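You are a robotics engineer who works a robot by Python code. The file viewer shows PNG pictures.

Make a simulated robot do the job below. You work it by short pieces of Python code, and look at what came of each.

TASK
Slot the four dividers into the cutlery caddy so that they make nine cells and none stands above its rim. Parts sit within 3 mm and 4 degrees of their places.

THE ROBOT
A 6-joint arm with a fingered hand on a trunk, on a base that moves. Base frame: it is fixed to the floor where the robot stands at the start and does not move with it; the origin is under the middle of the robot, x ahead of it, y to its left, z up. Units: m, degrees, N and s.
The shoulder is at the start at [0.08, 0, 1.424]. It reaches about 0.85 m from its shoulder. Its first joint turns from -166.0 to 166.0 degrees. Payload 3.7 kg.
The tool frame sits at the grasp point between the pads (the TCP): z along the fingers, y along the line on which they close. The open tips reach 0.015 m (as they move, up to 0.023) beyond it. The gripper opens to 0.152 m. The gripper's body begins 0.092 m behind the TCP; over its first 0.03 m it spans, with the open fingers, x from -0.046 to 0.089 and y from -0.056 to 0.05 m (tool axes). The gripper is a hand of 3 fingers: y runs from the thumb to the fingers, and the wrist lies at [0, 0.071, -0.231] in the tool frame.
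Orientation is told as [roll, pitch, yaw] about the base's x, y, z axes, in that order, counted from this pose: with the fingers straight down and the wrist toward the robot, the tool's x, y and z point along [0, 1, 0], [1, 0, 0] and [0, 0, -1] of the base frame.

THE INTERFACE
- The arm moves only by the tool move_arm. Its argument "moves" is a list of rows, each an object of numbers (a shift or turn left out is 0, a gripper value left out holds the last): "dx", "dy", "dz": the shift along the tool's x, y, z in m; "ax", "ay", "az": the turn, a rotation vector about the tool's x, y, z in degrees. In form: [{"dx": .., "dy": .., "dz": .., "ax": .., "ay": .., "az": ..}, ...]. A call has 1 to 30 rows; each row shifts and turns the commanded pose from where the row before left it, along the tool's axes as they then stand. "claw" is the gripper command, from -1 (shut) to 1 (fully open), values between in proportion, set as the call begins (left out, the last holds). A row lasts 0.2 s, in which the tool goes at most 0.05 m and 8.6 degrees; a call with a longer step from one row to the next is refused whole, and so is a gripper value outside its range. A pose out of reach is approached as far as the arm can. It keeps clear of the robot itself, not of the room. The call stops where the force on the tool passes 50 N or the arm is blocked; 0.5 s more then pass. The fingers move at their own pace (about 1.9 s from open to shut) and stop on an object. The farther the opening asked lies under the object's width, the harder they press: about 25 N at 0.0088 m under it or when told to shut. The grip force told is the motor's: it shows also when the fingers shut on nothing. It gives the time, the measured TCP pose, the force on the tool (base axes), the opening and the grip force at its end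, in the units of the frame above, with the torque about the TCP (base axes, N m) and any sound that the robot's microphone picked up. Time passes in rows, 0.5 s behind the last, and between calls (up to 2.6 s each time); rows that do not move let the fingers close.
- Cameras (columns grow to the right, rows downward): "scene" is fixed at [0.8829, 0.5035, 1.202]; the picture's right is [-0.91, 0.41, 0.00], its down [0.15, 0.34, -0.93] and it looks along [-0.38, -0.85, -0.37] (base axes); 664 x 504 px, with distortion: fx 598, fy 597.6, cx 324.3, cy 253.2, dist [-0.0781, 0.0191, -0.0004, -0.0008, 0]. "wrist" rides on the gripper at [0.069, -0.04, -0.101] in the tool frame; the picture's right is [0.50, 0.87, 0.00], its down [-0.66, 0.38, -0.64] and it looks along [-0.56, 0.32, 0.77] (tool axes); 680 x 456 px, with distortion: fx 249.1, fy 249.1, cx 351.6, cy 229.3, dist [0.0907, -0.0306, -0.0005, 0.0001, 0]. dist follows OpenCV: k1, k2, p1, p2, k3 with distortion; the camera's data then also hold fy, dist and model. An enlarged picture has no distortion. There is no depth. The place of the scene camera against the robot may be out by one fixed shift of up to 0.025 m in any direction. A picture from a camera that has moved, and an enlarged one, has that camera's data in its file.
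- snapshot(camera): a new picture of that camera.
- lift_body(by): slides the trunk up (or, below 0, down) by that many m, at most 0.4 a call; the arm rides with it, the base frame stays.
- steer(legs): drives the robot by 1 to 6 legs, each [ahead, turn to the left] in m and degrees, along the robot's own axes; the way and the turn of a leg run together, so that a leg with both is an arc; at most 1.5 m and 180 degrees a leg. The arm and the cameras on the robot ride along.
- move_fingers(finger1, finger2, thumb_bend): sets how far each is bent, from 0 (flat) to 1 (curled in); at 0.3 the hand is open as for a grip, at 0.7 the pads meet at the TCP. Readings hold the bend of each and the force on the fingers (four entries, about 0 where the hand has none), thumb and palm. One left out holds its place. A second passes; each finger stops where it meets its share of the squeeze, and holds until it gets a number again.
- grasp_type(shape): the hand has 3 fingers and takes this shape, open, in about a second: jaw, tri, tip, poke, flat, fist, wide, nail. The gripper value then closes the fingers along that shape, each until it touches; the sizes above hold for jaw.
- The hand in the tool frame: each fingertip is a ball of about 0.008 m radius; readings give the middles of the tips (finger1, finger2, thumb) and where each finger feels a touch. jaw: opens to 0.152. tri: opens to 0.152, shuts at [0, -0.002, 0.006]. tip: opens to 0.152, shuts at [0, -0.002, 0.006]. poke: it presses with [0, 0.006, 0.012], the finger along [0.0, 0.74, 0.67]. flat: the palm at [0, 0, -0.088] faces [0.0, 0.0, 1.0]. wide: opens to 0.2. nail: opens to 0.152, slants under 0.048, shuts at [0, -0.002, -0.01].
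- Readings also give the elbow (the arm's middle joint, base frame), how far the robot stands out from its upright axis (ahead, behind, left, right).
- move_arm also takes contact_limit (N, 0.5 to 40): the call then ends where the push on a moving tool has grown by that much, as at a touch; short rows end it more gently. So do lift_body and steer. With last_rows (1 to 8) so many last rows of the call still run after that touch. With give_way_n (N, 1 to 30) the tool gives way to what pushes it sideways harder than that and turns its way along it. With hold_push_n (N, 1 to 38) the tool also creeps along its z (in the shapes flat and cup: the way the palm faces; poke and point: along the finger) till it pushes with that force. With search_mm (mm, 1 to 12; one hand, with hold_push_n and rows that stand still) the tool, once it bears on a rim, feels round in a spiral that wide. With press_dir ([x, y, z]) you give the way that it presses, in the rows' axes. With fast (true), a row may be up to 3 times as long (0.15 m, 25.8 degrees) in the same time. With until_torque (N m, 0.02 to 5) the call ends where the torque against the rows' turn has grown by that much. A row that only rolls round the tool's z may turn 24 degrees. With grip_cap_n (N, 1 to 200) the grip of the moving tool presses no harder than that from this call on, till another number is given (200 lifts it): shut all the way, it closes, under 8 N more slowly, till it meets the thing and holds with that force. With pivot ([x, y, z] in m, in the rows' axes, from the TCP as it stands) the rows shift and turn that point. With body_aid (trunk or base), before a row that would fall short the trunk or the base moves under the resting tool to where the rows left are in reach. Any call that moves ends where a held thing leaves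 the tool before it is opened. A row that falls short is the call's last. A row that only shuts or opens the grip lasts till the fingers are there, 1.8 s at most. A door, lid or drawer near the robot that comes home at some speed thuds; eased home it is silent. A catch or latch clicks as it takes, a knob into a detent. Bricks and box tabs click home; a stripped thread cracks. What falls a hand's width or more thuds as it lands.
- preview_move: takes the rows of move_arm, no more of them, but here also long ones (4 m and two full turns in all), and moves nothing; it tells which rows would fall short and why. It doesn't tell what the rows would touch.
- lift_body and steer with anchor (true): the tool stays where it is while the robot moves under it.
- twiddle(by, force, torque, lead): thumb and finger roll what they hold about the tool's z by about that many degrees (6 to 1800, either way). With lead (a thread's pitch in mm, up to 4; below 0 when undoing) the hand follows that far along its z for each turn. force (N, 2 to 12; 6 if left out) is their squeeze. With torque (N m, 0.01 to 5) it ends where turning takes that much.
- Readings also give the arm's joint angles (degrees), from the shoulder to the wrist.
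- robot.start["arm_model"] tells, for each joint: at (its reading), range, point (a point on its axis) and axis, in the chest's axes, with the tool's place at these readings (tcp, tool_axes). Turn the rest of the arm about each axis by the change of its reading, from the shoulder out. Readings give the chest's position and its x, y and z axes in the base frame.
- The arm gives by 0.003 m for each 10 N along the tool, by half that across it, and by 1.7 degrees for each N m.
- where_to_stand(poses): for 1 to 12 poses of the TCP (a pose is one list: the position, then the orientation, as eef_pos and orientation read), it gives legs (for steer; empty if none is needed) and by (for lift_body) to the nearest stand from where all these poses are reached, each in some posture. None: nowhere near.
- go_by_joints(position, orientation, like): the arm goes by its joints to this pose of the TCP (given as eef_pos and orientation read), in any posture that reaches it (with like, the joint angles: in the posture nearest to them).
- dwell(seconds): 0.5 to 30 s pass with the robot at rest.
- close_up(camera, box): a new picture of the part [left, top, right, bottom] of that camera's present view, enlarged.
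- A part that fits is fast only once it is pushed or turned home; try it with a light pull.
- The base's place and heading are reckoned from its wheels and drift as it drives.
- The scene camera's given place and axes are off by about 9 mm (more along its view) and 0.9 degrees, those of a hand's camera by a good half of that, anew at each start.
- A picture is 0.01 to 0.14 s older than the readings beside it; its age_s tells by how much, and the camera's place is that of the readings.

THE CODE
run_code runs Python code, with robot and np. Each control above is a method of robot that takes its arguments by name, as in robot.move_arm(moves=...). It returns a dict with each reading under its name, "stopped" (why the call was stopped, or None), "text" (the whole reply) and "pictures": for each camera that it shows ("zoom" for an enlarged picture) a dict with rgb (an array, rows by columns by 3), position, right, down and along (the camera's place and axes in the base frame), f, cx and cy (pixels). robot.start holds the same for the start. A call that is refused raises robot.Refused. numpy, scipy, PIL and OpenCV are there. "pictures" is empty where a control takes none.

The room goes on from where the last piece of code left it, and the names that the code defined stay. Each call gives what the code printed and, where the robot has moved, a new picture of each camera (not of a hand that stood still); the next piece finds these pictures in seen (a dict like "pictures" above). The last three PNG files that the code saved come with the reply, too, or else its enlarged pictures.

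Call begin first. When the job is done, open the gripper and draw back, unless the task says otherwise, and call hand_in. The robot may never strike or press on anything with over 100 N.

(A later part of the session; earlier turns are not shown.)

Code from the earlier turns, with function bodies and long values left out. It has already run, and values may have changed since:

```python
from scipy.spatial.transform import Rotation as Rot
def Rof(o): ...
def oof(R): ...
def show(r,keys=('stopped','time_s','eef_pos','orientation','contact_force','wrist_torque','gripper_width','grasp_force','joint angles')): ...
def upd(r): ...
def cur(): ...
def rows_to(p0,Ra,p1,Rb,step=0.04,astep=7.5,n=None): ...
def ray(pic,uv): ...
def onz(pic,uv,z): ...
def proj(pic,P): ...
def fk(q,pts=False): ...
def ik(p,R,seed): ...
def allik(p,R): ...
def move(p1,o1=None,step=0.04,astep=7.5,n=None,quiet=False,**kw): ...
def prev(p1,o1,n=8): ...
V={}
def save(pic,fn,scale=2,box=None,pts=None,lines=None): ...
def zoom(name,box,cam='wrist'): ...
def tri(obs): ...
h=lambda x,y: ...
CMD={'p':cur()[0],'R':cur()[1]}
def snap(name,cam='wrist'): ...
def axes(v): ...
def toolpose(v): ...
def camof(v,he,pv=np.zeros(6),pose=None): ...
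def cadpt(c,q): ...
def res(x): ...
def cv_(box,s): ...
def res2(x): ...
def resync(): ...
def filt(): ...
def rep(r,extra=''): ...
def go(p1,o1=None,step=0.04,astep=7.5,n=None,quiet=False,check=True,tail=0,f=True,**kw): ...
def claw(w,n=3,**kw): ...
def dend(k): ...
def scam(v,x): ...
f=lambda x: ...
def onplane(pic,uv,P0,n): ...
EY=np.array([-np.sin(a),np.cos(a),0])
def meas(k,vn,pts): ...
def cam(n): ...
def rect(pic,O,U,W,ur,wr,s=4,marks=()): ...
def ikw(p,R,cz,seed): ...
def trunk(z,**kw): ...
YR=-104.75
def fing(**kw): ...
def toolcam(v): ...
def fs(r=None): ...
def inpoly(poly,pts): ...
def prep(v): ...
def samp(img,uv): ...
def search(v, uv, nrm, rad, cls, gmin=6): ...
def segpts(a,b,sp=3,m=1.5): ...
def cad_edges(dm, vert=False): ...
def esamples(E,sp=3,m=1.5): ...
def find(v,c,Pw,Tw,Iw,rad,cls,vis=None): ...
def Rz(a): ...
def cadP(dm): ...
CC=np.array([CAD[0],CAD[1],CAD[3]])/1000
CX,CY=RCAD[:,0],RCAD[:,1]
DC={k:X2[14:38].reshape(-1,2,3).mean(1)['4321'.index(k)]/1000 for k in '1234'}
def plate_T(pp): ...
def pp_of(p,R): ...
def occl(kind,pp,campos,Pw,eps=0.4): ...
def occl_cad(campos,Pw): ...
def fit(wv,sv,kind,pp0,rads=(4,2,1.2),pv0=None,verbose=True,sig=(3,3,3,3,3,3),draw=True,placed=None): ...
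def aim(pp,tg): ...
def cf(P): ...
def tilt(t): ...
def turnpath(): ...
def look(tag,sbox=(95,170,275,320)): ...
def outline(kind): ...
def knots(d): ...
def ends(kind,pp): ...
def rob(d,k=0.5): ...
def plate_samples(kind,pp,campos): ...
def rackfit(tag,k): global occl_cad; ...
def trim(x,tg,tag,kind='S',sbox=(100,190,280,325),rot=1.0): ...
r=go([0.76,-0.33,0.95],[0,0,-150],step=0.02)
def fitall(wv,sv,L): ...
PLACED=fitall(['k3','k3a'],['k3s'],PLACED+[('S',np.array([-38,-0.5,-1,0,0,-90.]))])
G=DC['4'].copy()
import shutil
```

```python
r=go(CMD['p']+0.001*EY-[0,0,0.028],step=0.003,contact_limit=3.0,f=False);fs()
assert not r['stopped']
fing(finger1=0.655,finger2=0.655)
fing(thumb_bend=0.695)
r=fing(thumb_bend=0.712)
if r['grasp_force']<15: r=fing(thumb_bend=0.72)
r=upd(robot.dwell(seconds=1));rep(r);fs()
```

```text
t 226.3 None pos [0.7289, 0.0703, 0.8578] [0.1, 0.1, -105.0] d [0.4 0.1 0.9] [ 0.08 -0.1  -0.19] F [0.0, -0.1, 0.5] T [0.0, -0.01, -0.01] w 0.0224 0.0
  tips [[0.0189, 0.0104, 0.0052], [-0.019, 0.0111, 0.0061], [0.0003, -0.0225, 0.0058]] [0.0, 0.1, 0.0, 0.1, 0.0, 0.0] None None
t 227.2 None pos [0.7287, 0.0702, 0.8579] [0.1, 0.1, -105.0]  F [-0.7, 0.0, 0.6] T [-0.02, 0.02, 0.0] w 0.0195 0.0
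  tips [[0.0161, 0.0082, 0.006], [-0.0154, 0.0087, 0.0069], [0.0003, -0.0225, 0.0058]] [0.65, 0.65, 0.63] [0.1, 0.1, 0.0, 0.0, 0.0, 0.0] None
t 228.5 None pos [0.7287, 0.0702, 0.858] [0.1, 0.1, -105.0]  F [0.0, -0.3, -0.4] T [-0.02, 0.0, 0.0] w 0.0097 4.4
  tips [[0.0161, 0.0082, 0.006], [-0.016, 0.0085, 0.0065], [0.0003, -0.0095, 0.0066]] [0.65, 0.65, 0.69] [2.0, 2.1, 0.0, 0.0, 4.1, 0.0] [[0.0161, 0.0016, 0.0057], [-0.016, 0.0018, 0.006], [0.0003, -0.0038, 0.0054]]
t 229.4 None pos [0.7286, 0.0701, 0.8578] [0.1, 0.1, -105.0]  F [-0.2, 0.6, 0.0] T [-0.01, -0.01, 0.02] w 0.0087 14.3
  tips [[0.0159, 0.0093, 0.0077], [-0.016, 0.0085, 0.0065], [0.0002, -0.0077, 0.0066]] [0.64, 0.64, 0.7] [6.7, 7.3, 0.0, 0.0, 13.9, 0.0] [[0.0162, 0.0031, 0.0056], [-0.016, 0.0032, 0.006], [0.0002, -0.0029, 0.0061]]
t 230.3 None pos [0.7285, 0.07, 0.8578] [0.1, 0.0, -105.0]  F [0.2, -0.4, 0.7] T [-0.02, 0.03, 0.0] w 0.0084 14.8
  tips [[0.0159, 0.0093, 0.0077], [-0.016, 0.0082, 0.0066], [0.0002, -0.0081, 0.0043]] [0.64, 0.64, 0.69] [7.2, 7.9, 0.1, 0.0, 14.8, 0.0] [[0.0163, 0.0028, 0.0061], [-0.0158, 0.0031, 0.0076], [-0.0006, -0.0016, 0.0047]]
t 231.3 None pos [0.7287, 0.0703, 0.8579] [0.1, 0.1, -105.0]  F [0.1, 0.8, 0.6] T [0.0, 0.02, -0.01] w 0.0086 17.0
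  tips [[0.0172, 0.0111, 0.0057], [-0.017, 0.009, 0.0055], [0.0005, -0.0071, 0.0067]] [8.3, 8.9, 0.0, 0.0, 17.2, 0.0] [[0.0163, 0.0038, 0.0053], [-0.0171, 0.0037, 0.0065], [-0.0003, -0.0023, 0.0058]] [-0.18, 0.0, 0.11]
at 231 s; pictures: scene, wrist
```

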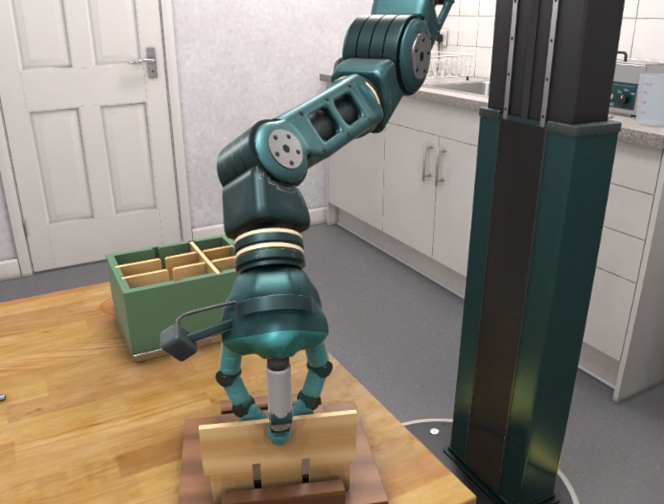

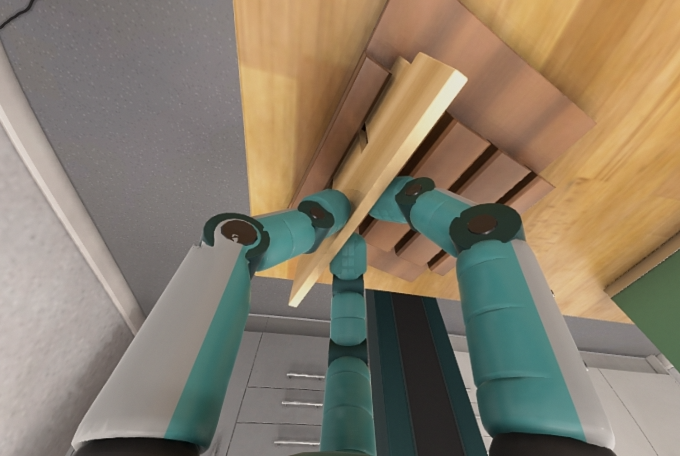

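```python
p=CMD['p'].copy();p[2]=0.897
r=go(p,step=0.004,contact_limit=6.0);fs()
assert not r['stopped']
p[2]=0.945;r=go(p,step=0.01);fs()
trunk(1.45)
go([0.74,-0.25,0.99],[0,0,-125],step=0.02,astep=4)
T=CC+0.017*CX
r=go([T[0],T[1],0.98],[0,0,-176.5],step=0.02,astep=4,tail=2);fs();print(r['joint angles'])
wv,sv=look('t1',(95,160,275,310))
p,R=cur()
Rp=R@Rot.from_euler('x',4,degrees=True).as_matrix()@np.diag([1,-1,-1.])
pp0=pp_of(p+R@np.array([0,0.001,-0.003]),Rp);print(pp0)
x=fit(wv,sv,'S',pp0,rads=(10,7,4,2,1.2),sig=(3,3,3,5,3,3));ends('S',x[12:])
```

```text
t 233.9 None pos [0.7285, 0.0702, 0.8976] [0.1, 0.1, -105.0] d [ 0.  -0.   0.6] [ 0.08 -0.1  -0.19] F [0.2, -0.2, -0.6] T [-0.01, 0.0, -0.03] w 0.0086 16.7
  tips [[0.0172, 0.0111, 0.0057], [-0.017, 0.009, 0.0055], [0.0005, -0.0071, 0.0067]] [8.4, 8.8, 0.0, 0.1, 17.0, 0.1] [[0.0171, 0.004, 0.0057], [-0.0173, 0.004, 0.0056], [0.0001, -0.0023, 0.0058]] None
t 235.3 None pos [0.7279, 0.0696, 0.9457] [0.1, 0.1, -105.0] d [-0.6 -0.6  0.7] [ 0.06 -0.08 -0.15] F [0.4, 0.6, -0.9] T [0.01, 0.01, -0.01] w 0.0086 16.9
  tips [[0.017, 0.0094, 0.007], [-0.017, 0.009, 0.0055], [0.0005, -0.0071, 0.0067]] [8.5, 8.6, 0.0, 0.0, 17.1, 0.1] [[0.017, 0.0048, 0.0056], [-0.0172, 0.0039, 0.0061], [-0.0002, -0.0018, 0.0059]] None
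t 236.5 None pos [0.7271, 0.07, 0.9969] [0.1, 0.1, -105.0] [0.2137, -0.2881, 1.4499] F [0.3, 0.2, -0.7] T [-0.01, 0.04, 0.02] w 0.0086 17.0
t 240.4 None pos [0.7409, -0.2492, 0.9914] [0.0, -0.4, -124.7] d [0.9 0.8 1.4] [-0.33  0.23  0.3 ] F [-1.1, -0.3, -1.0] T [-0.03, 0.03, -0.04] w 0.0086 17.3
t 243.4 None pos [0.7535, -0.3567, 0.9809] [-0.2, 0.2, -176.5] d [ 1.6 -0.   0.9] [ 0.21 -0.19  0.  ] F [-0.2, 0.5, -0.5] T [0.01, -0.03, -0.04] w 0.0087 17.0
  tips [[0.017, 0.0094, 0.007], [-0.017, 0.009, 0.0055], [0.0005, -0.0071, 0.0067]] [8.4, 8.6, 0.0, 0.0, 17.1, 0.0] [[0.0172, 0.0045, 0.0059], [-0.0174, 0.004, 0.0061], [0.0008, -0.002, 0.0057]] [-0.1, -0.54, -1.05]
[13.3, 18.6, 0.0, 95.0, 9.9, -74.4, 166.0]
[ 17.58798621  -0.13539793 121.90305428   4.19997559   0.20053733 -90.01554349]
pv [-0.55 -0.51 -0.84  0.06 -0.06 -0.  ] sc [ 0.19 -0.05 -0.61 -0.03  0.02 -0.01]
plate [ 17.6    0.98 118.66   1.03   0.04 -89.85] sd [0.23 0.29 0.23 0.11 0.14 0.08]
[(415, 0.21), (325, 0.29), (128, 0.4), (179, 0.22), (124, 0.28), (121, 0.24), (582, 0.16), (347, 0.17)]
  top [[17.8, -74.2, 118.6], [17.4, 76.1, 118.7]]
  ear [[18.8, -74.1, 61.6], [18.4, 76.2, 61.7]]
  bot [[19.5, -68.1, 20.6], [19.2, 70.3, 20.7]]
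at 243 s; pictures: scene, wrist, fit.png
```

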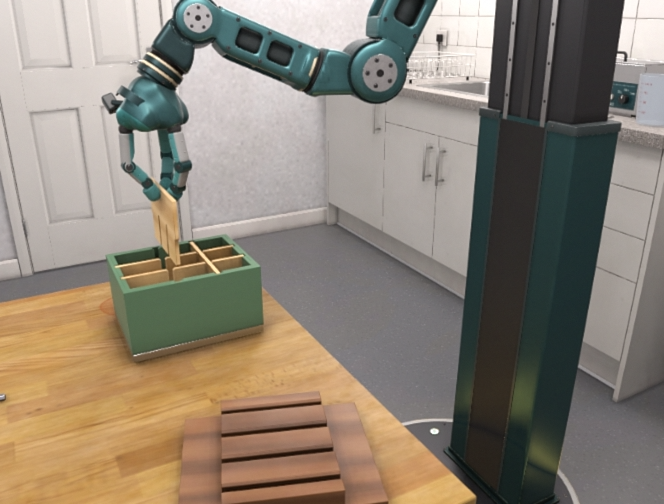

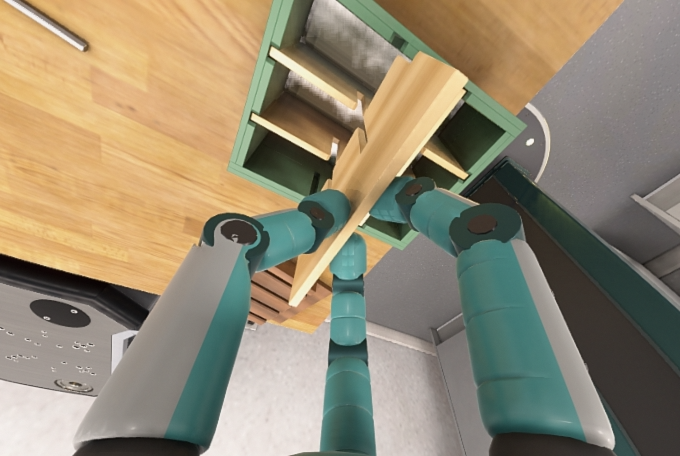

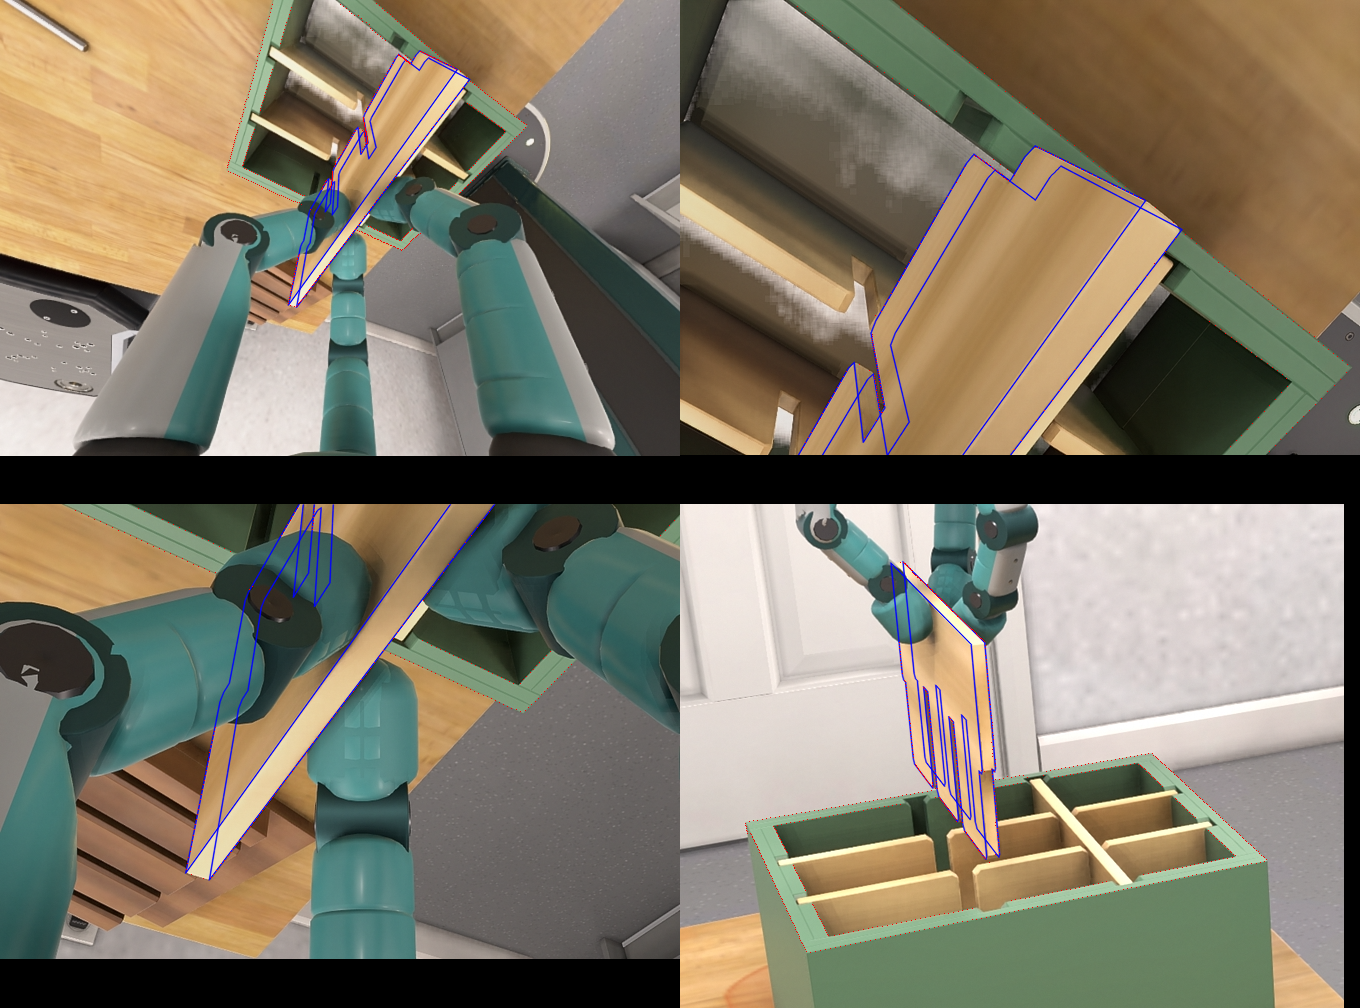

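```python
tg=np.array([22.15,-0.5,103,0,0,-90.]);pn,Rn=aim(x[12:],tg);print(pn,oof(Rn))
print(robot.preview_move(moves=rows_to(CMD['p'],CMD['R'],pn,Rn,n=4)+rows_to(pn,Rn,pn-[0,0,0.10],Rn,n=8))['text'])
r=go(pn,Rn,n=8,tail=2,f=False)
wv,sv=look('t2',(95,170,275,310))
x=fit(wv,sv,'S',tg,rads=(5,3,2,1.2));ends('S',x[12:])
```

```text
[ 0.75684146 -0.35787516  0.96452534] [   0.00394855   -0.98870569 -176.65365797]
every row is in reach
fingertips at the last pose, as now bent (base frame): [[0.748, -0.376, 0.857], [0.746, -0.342, 0.858], [0.764, -0.358, 0.858]]
t 245.5 None pos [0.7576, -0.3592, 0.9642] [0.0, -0.9, -176.5] d [ 0.8 -1.3 -0.3] [ 0.01 -0.09  0.15] F [0.5, -0.3, -0.5] T [0.01, 0.03, 0.03] w 0.0087 16.7
pv [-0.14  1.08  0.09  0.05  0.01  0.05] sc [ 0.17 -0.04 -0.39 -0.02  0.02 -0.01]
plate [ 21.71  -0.55 103.    -0.1    0.05 -89.78] sd [0.21 0.26 0.24 0.11 0.16 0.08]
[(398, 0.18), (312, 0.28), (119, 0.43), (168, 0.28), (137, 0.3), (120, 0.3), (578, 0.16), (348, 0.17)]
  top [[22.0, -75.7, 102.9], [21.4, 74.6, 103.1]]
  ear [[21.9, -75.7, 45.9], [21.3, 74.6, 46.1]]
  bot [[21.8, -69.7, 4.9], [21.3, 68.7, 5.1]]
at 246 s; pictures: scene, wrist, fit.png
```

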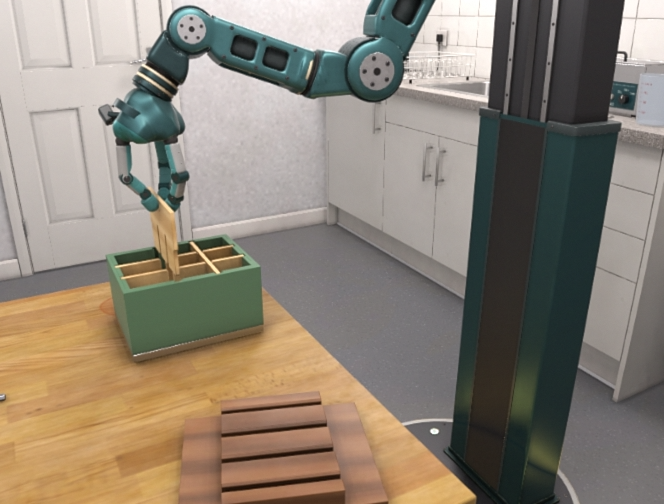

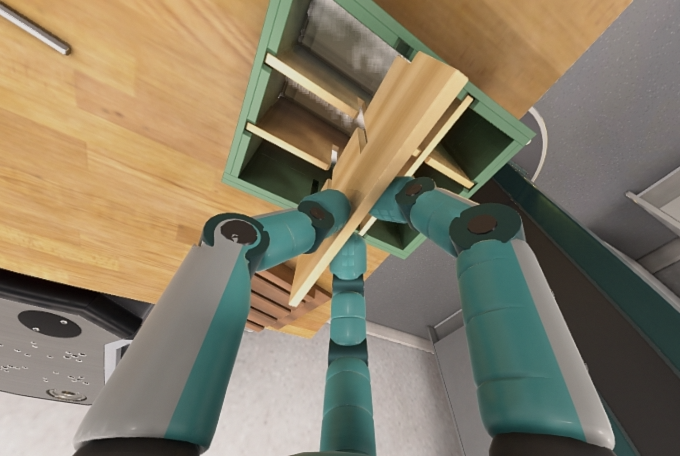

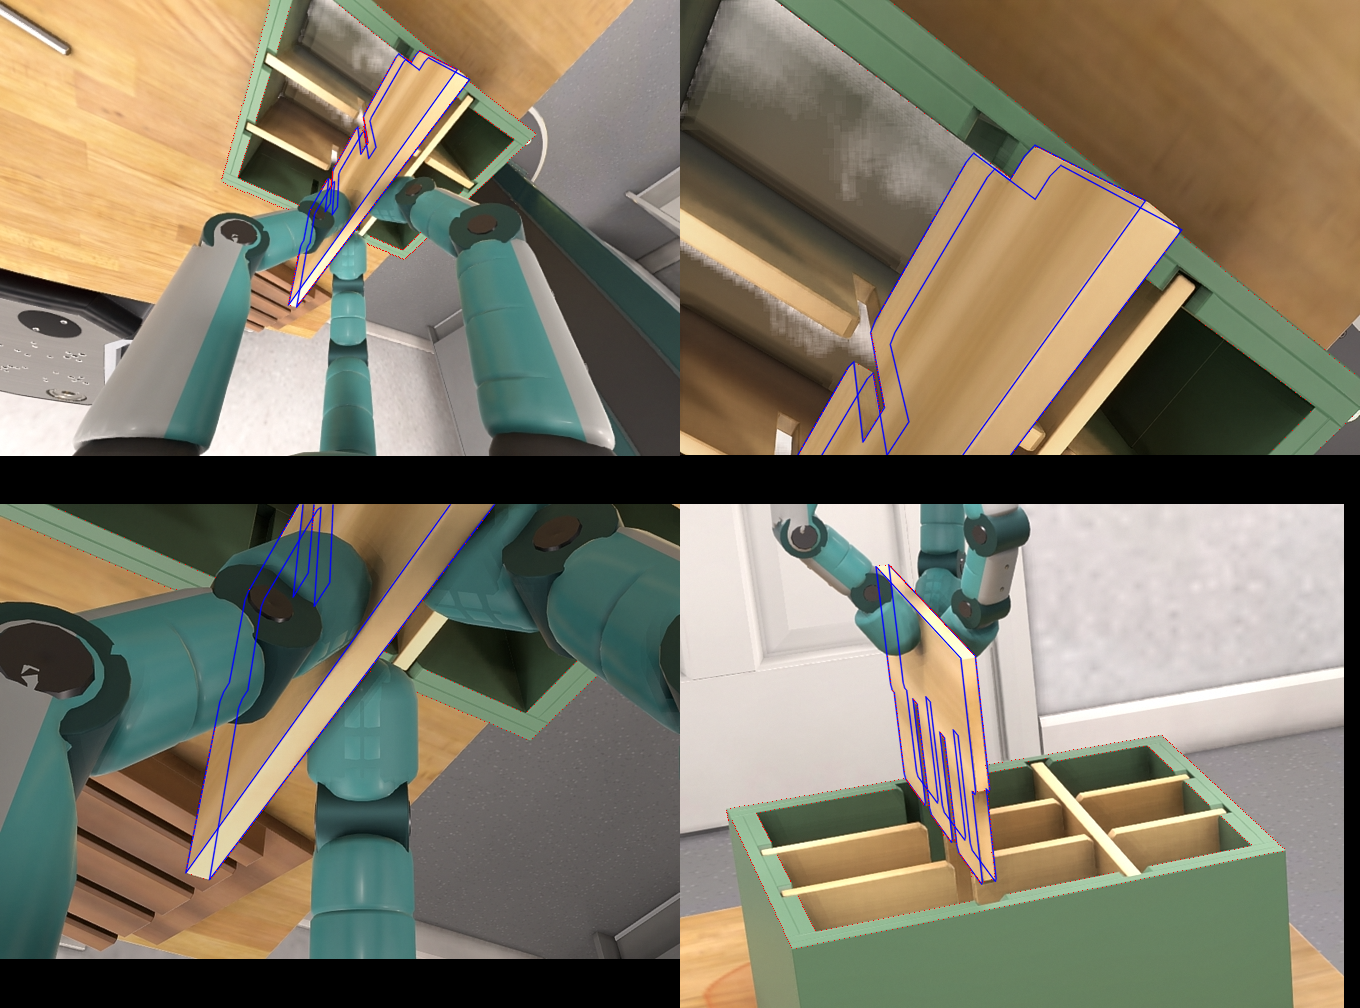

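```python
tg=np.array([22.3,-0.5,102,0,0,-90.]);pn,Rn=aim(x[12:],tg)
go(pn,Rn,n=2,f=False)
r=go(pn-[0,0,0.041],step=0.002,contact_limit=3.0,f=False,tail=2);fs()
wv,sv=look('t3',(95,190,275,325))
x=fit(wv,sv,'S',[22.15,-0.5,61,0,0,-90],rads=(4,3,2,1.2));ends('S',x[12:])
```

```text
t 246.4 None pos [0.7584, -0.3576, 0.9633] [0.0, -0.9, -176.9] d [ 1.   0.2 -0.2] [ 0.05  0.02 -0.02] F [-0.7, 1.1, -1.3] T [0.01, -0.02, 0.01] w 0.0087 17.5
t 251.1 None pos [0.7578, -0.3587, 0.9216] [-0.1, -0.9, -176.9] d [ 0.4 -0.9 -0.9] [ 0.15  0.02 -0.03] F [1.5, 0.1, -1.2] T [-0.01, -0.01, -0.02] w 0.0087 17.2
  tips [[0.017, 0.0094, 0.007], [-0.017, 0.009, 0.0055], [0.0005, -0.0071, 0.0067]] [8.5, 8.6, 0.1, 0.0, 16.9, 0.0] [[0.017, 0.0045, 0.0057], [-0.0163, 0.0047, 0.007], [0.0003, -0.0025, 0.006]] [-0.41, -0.58, -0.62]
pv [ 0.21  1.2  -0.78  0.09 -0.01  0.02] sc [ 0.35  0.03 -0.24 -0.02  0.01 -0.02]
plate [ 22.33  -1.24  60.32  -0.02   0.08 -90.32] sd [0.19 0.17 0.29 0.13 0.17 0.09]
[(376, 0.16), (275, 0.25), (97, 0.74), (146, 0.27), (103, 0.34), (105, 0.26), (579, 0.17), (219, 0.17)]
  top [[21.9, -76.4, 60.2], [22.8, 73.9, 60.4]]
  ear [[21.9, -76.3, 3.2], [22.7, 74.0, 3.4]]
  bot [[21.9, -70.3, -37.8], [22.7, 68.1, -37.6]]
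at 251 s; pictures: scene, wrist, fit.png
```

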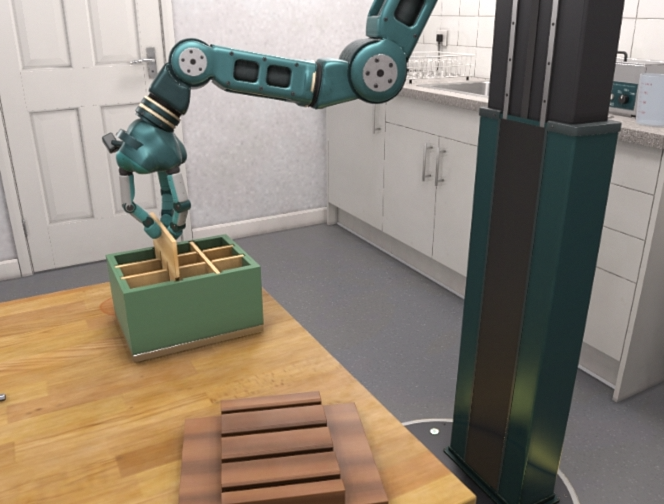

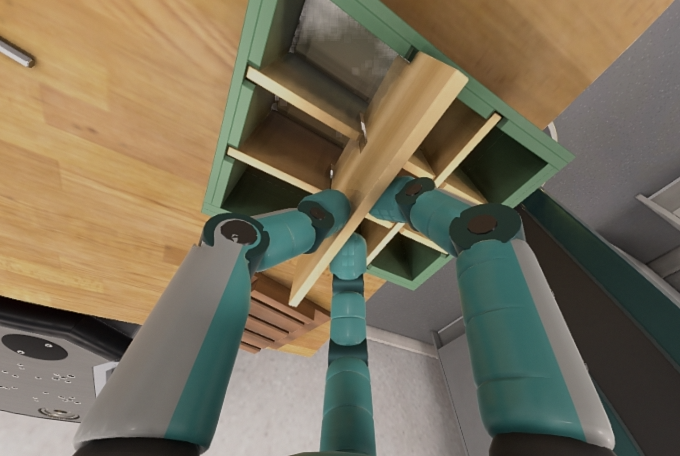

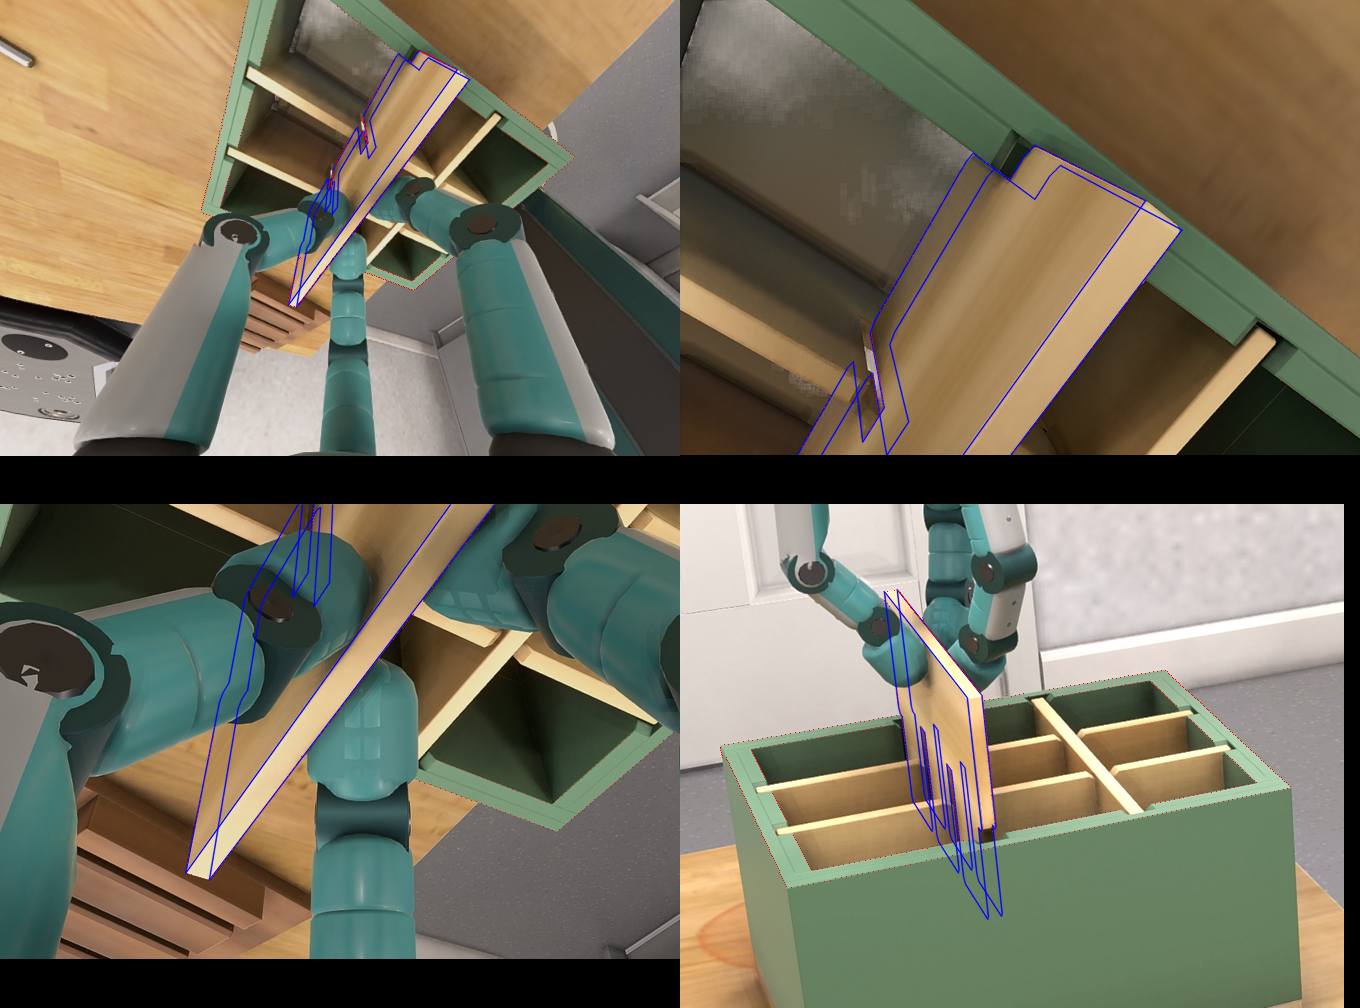

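```python
x=trim(x,np.array([22.15,-0.45,59,0,0,-90.]),'t4',sbox=(95,190,275,325),rot=0.6)
```

```text
t 251.9 None pos [0.7582, -0.3574, 0.9195] [0.0, -0.9, -176.9] d [ 1.  -0.4 -1.7] [ 0.09  0.03 -0.22] F [-0.6, 0.6, -0.4] T [0.02, -0.02, 0.0] w 0.0087 16.9
pv [ 0.42  0.53 -1.46  0.02 -0.07  0.07] sc [ 0.22  0.04 -0.27 -0.02  0.01 -0.01]
plate [ 21.9    0.12  59.03   0.01   0.1  -90.31] sd [0.19 0.17 0.28 0.13 0.14 0.08]
[(379, 0.19), (304, 0.21), (89, 0.91), (169, 0.21), (102, 0.35), (104, 0.3), (577, 0.17), (214, 0.21)]
  top [[21.5, -75.0, 58.9], [22.3, 75.3, 59.2]]
  ear [[21.5, -74.9, 1.9], [22.3, 75.4, 2.2]]
  bot [[21.5, -68.9, -39.1], [22.3, 69.5, -38.8]]
at 252 s; pictures: scene, wrist, fit.png
```

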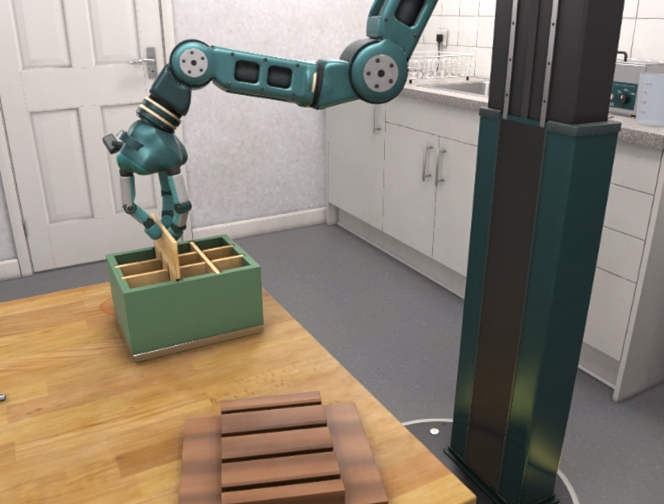

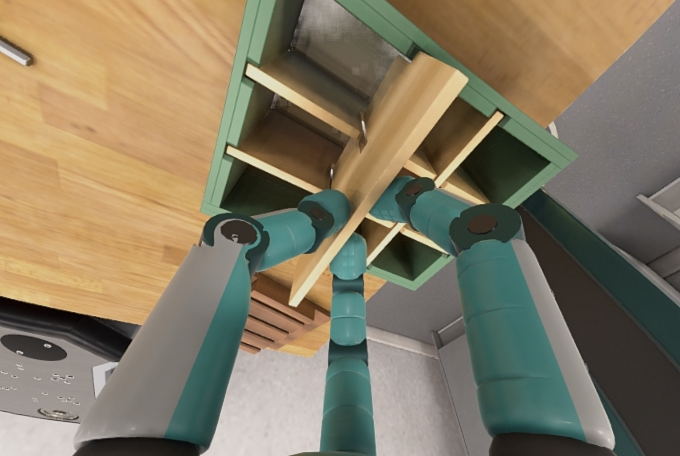

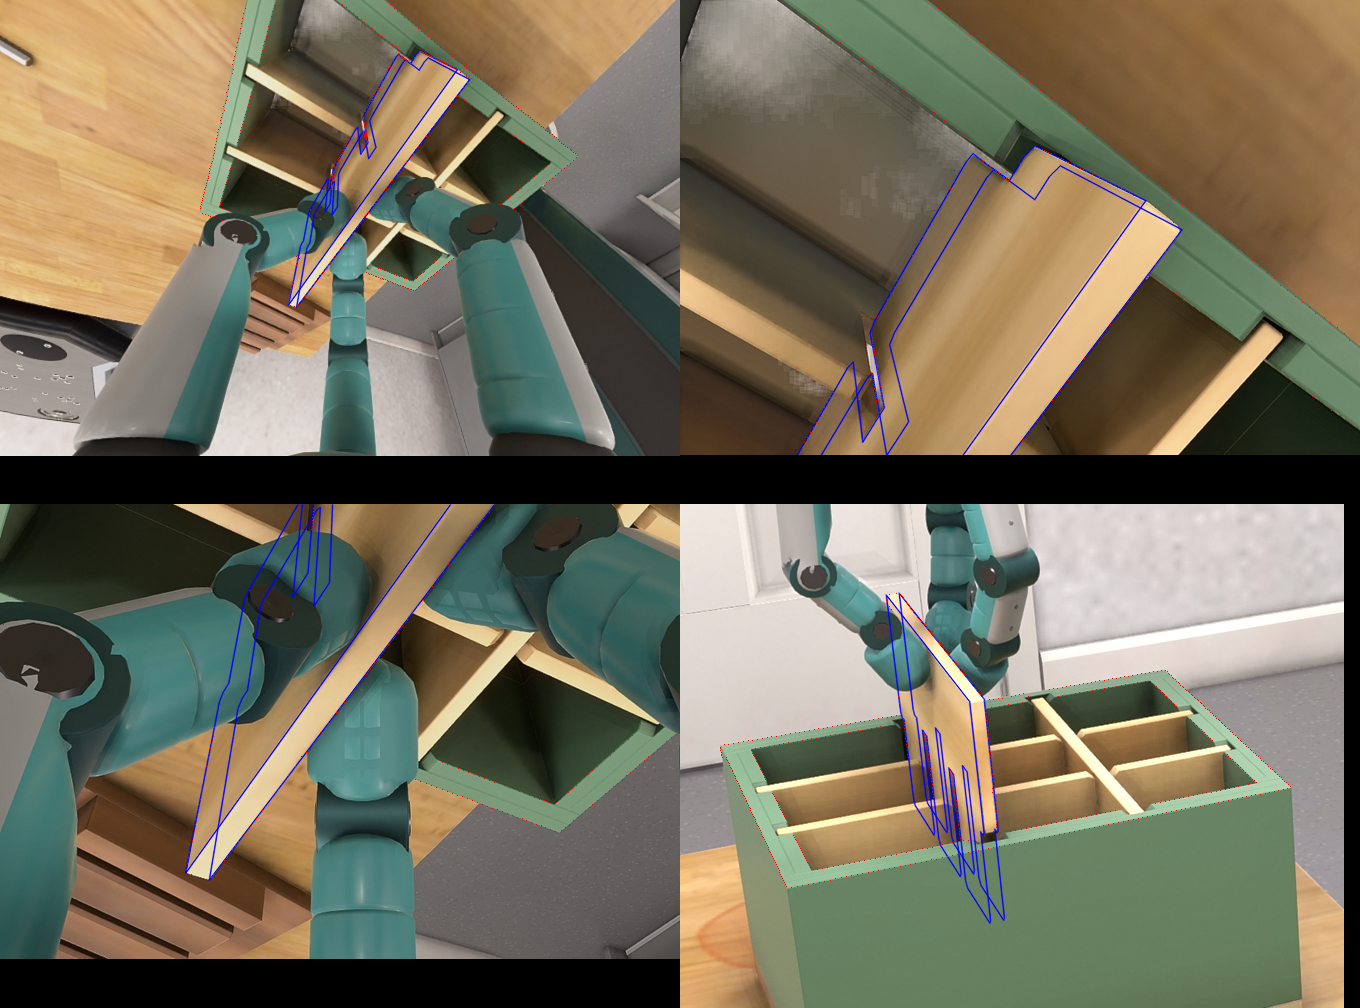

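```python
z0=cur()[0][2]
go(CMD['p']+0.0003*CX-0.0005*CY-[0,0,0.001],n=1,f=False,contact_limit=3.0)
r=go(CMD['p']-[0,0,0.019],step=0.001,contact_limit=3.0,f=False,tail=2);fs()
wv,sv=look('t5',(95,190,275,325))
x=fit(wv,sv,'S',[22.15,-0.5,59+(cur()[0][2]-z0)*1000,0,0,-90],rads=(4,3,2,1.2));ends('S',x[12:])
```

```text
t 252.4 None pos [0.7575, -0.3578, 0.9186] [0.0, -0.9, -176.9] d [-0.  -0.3 -1.6] [ 0.09  0.03 -0.22] F [-1.2, 0.9, -0.2] T [-0.01, -0.02, 0.0] w 0.0087 17.0
t 256.8 None pos [0.7583, -0.3584, 0.9012] [0.0, -0.9, -176.9] d [ 0.8 -0.9 -0. ] [ 0.09  0.03 -0.22] F [-0.3, -0.9, -0.9] T [0.01, -0.01, 0.02] w 0.0087 16.8
  tips [[0.017, 0.0094, 0.007], [-0.017, 0.009, 0.0055], [0.0005, -0.0071, 0.0067]] [8.5, 8.6, 0.0, 0.1, 17.1, 0.0] [[0.0168, 0.0048, 0.0071], [-0.0168, 0.004, 0.006], [0.0002, -0.0019, 0.006]] [-0.18, 0.07, -0.15]
pv [ 0.13  0.23 -0.97  0.03  0.05  0.05] sc [-0.04  0.17 -0.2  -0.02 -0.    0.  ]
plate [ 22.29  -1.12  38.96   0.06   0.17 -90.34] sd [0.2  0.13 0.34 0.14 0.19 0.1 ]
[(383, 0.22), (248, 0.25), (81, 0.91), (113, 0.2), (106, 0.26), (105, 0.22), (565, 0.17), (158, 0.17)]
  top [[21.8, -76.3, 38.7], [22.7, 74.0, 39.2]]
  ear [[21.9, -76.1, -18.3], [22.8, 74.2, -17.8]]
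  bot [[22.0, -70.0, -59.2], [22.8, 68.4, -58.8]]
at 257 s; pictures: scene, wrist, fit.png
```

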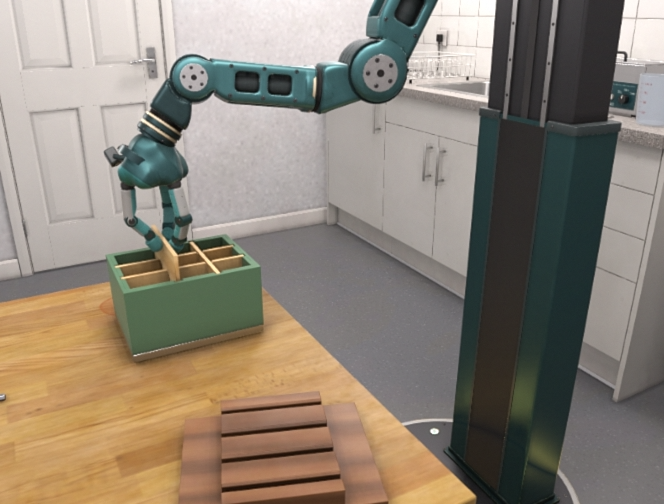

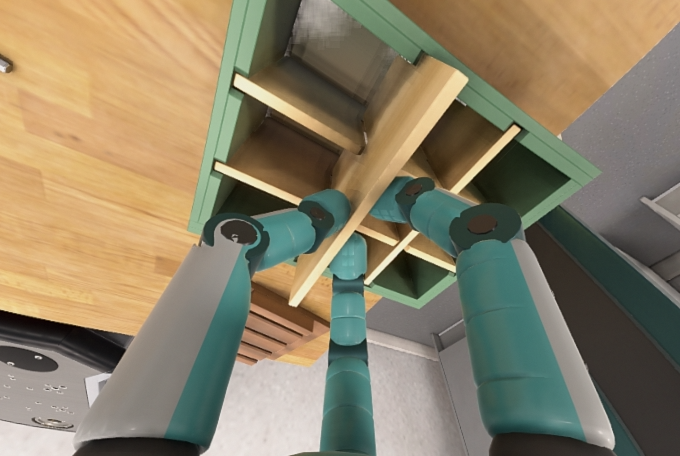

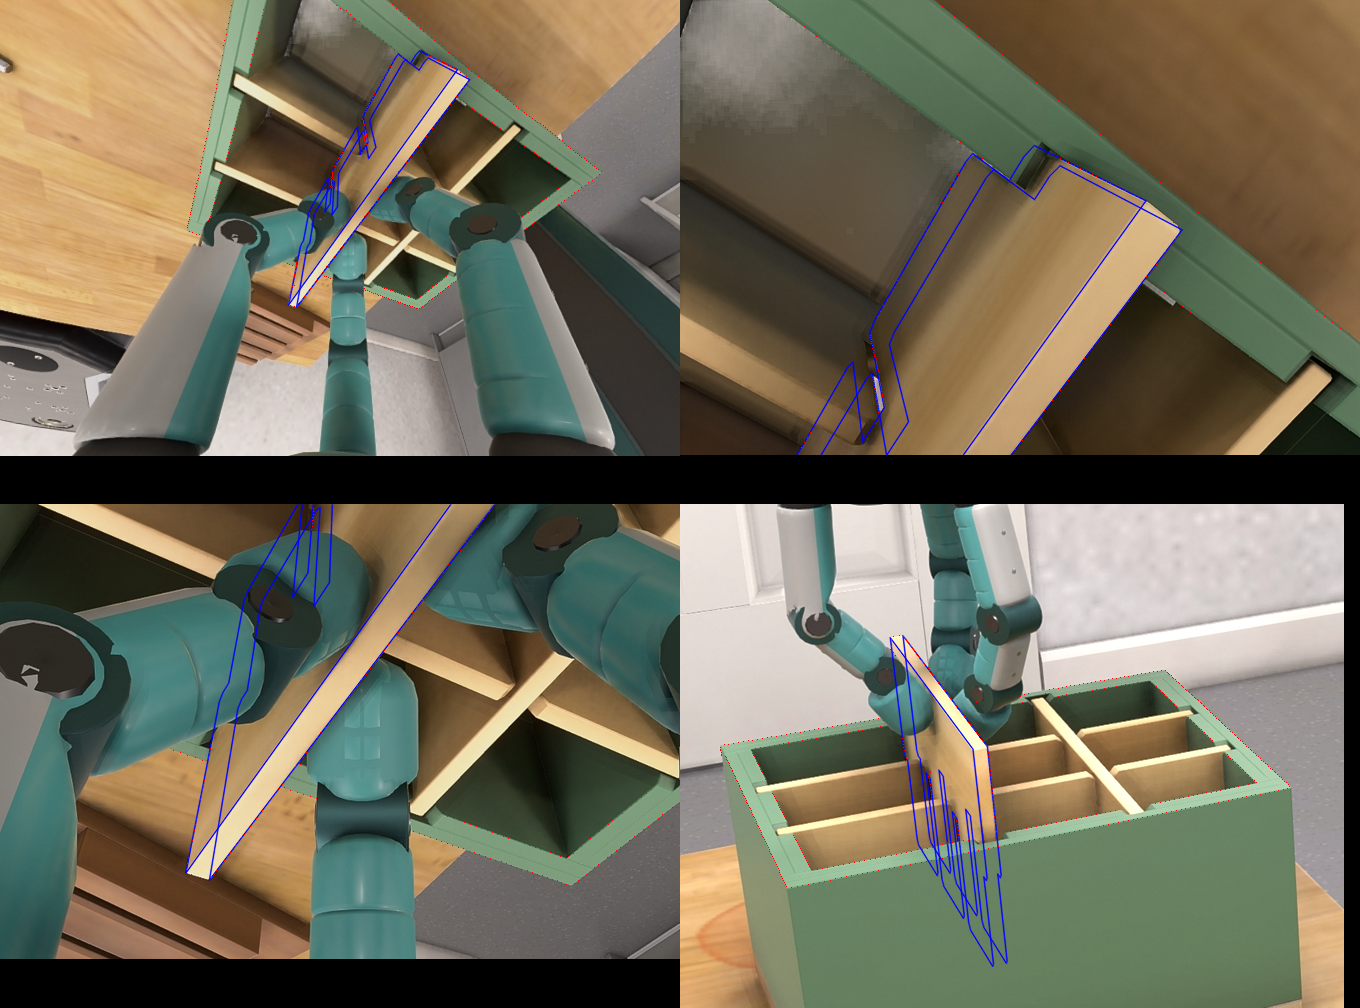

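```python
r=go(CMD['p']+0.0005*CY-[0,0,0.0238],step=0.0012,contact_limit=2.5,f=False,tail=2);fs()
zoom('e1',(135,225,235,300),'scene');save(V['e1'],'e0.png',1)
for a_,b in ((0.645,0.70),(0.64,0.69),(0.635,0.68),(0.63,0.66)):
    r=fing(finger1=a_,finger2=a_,thumb_bend=b)
    if r['grasp_force']<0.4: break
print(r['text'])
zoom('e1',(135,225,235,300),'scene');save(V['e1'],'e1.png',1)
```

```text
t 262.1 stopped in row 22: the force on the tool changed by as much as was asked; the commanded pose now lies on the row's line, as far along as the tool got pos [0.7565, -0.3579, 0.8766] [0.0, -0.9, -176.9] d [-1.  -0.9 -0.8] [ 0.09  0.03 -0.22] F [-0.4, 0.4, 0.5] T [0.0, 0.03, -0.01] w 0.0087 10.6
  tips [[0.0156, 0.0087, 0.0063], [-0.0163, 0.0097, 0.0068], [0.0008, -0.0084, 0.0044]] [5.5, 5.6, 0.1, 0.0, 9.9, 0.0] [[0.017, 0.0039, 0.0079], [-0.0156, 0.0028, 0.0069], [0.0, -0.0028, 0.0052]] [0.89, 0.28, 0.62]
t 263.0 None pos [0.7566, -0.3588, 0.8768] [0.0, -0.8, -176.9]  F [0.5, 0.5, -0.7] T [0.05, -0.04, -0.01] w 0.01 8.5
  tips [[0.0176, 0.0098, 0.0052], [-0.0174, 0.0104, 0.005], [0.0, -0.0082, 0.0075]] [0.64, 0.64, 0.7] [4.3, 4.2, 0.0, 0.0, 8.7, 0.0] [[0.017, 0.0044, 0.0054], [-0.0182, 0.0038, 0.0058], [0.0, -0.002, 0.0072]]
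t 264.3 None pos [0.7585, -0.3587, 0.876] [0.0, -0.8, -176.9]  F [0.3, 0.7, -1.0] T [0.03, -0.02, -0.01] w 0.0134 0.1
  tips [[0.0211, 0.0123, 0.0046], [-0.0223, 0.0122, 0.0052], [0.0003, -0.0068, 0.0061]] [0.62, 0.62, 0.7] [0.0, 0.0, 0.0, 0.1, 0.1, 0.0] None
time_s: 264.3
eef_pos: [0.7585, -0.3587, 0.876]
orientation: [0.0, -0.8, -176.9]
contact_force: [0.3, 0.7, -1.0]
mean force: [-0.38, 0.06, -0.29]
wrist_torque: [0.03, -0.02, -0.01]
gripper_width: 0.0134
grasp_force: 0.1
shape: fingers
bend: [0.62, 0.62, 0.7]
finger forces: [0.0, 0.0, 0.0, 0.1, 0.1, 0.0]
fingertips: [[0.0211, 0.0123, 0.0046], [-0.0223, 0.0122, 0.0052], [0.0003, -0.0068, 0.0061]]
joint angles: [13.1, 18.6, 0.0, 72.8, 11.1, -53.6, 162.3]
elbow: [0.4337, -0.3133, 1.1371]
trunk travel left (down, up): [-0.81, 0.03]
robot x, y, heading: [0.2119, -0.2868, 2.1]
stands out: [0.605, 0.268, 0.304, 0.304]
chest position: [0.2134, -0.2884, 1.45]
chest axes: [[0.9993, 0.0366, 0.0], [-0.0366, 0.9993, -0.0001], [0.0, 0.0001, 1.0]]
at 264 s; pictures: scene, wrist, e0.png, e1.png
```

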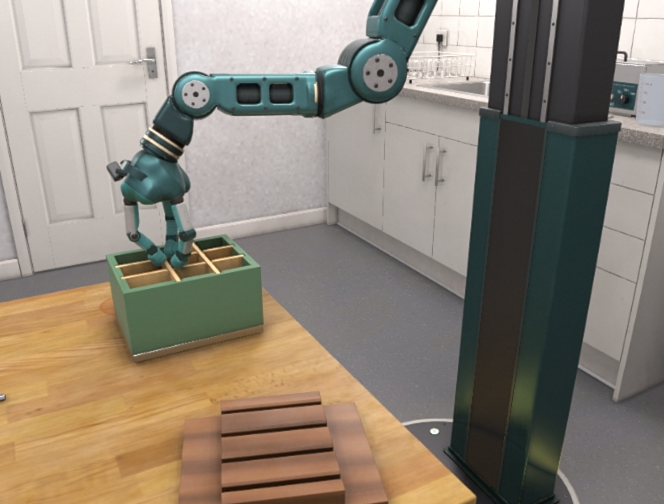

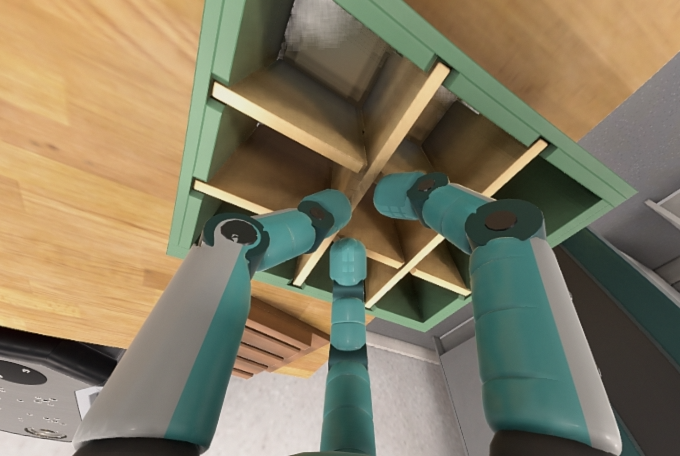

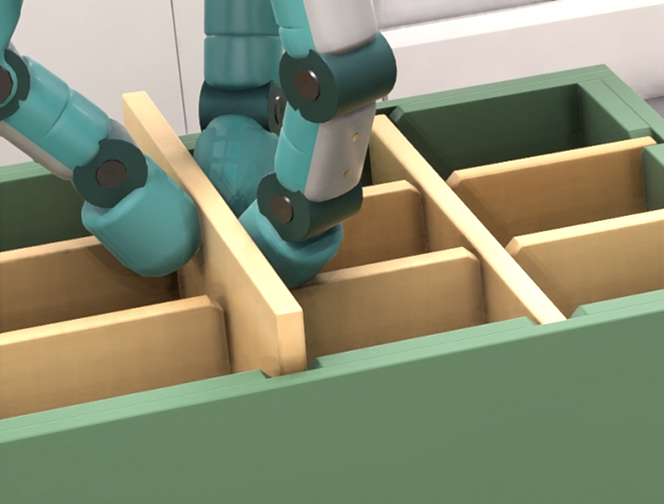

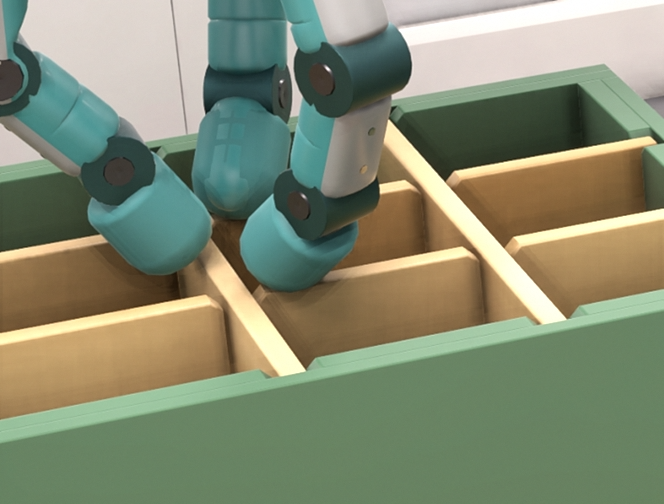

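```python
r=go(CMD['p']+[0,0,0.03],step=0.004,contact_limit=3.0,f=False)
r=go([0.78,-0.34,0.96],[0,0,-150],step=0.02)
r=upd(robot.move_arm(moves=[dict(dx=0.0)]*10,claw=1.0));rep(r)
snap('k4');zoom('k4a',[220,0,560,290]);zoom('k4s',(95,215,275,345),'scene')
PLACED=fitall(['k4','k4a'],['k4s'],PLACED+[('S',np.array([22.15,-0.5,-1,0,0,-90.]))])
for k,pp in PLACED: ends(k,pp)
save(V['k4a'],'k4a.png',1.5);save(V['k4s'],'k4s.png',1.5)
```

```text
t 266.4 None pos [0.7555, -0.3593, 0.9061] [-0.1, -0.8, -176.9] d [-1.  -1.4 -0.5] [ 0.11 -0.09 -0.  ] F [0.4, 0.4, 0.2] T [-0.02, 0.01, -0.01] w 0.0111 0.1
t 267.6 None pos [0.78, -0.3415, 0.9593] [0.2, 0.2, -150.0] d [ 0.  -1.5 -0.7] [-0.07 -0.27 -0.  ] F [0.0, 0.0, 0.2] T [-0.02, -0.02, -0.01] w 0.0115 0.1
t 271.4 None pos [0.7798, -0.3415, 0.9593] [0.1, 0.2, -150.1]  F [0.3, -0.1, -0.5] T [0.0, 0.01, 0.0] w 0.1515 0.1
L [-0.14 23.59 -0.96  0.59 -0.01 -0.04] pv [-0.3  1.6 -0.5  0.1  0.   0. ]
L [ -0.72 -24.7   -0.95   0.23  -0.07   0.2 ] pv [-0.3  1.5 -0.5  0.1  0.   0. ]
S [-38.3    0.1   -2.13   0.32   0.06 -90.03] pv [-0.3  1.5 -0.5  0.1  0.   0. ]
S [ 21.83   0.2   -1.1    0.12  -0.05 -89.88] pv [-0.3  1.5 -0.5  0.1  0.   0. ]
  top [[95.0, 23.5, -0.9], [-95.3, 23.7, -1.0]]
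  ear [[95.0, 24.1, -57.9], [-95.3, 24.3, -58.0]]
  bot [[89.1, 24.5, -98.9], [-89.3, 24.7, -99.0]]
  top [[94.4, -24.4, -0.8], [-95.9, -25.0, -1.1]]
  ear [[94.5, -24.1, -57.8], [-95.8, -24.8, -58.1]]
  bot [[88.6, -24.0, -98.8], [-89.8, -24.6, -99.1]]
  top [[-38.3, -75.0, -2.2], [-38.3, 75.3, -2.1]]
  ear [[-38.0, -75.0, -59.2], [-38.0, 75.3, -59.1]]
  bot [[-37.8, -69.0, -100.2], [-37.7, 69.4, -100.1]]
  top [[22.0, -75.0, -1.0], [21.7, 75.3, -1.2]]
  ear [[22.1, -75.0, -58.0], [21.8, 75.3, -58.2]]
  bot [[22.2, -69.1, -99.0], [21.9, 69.3, -99.2]]
at 271 s; pictures: scene, wrist, fit.png, k4a.png, k4s.png
```

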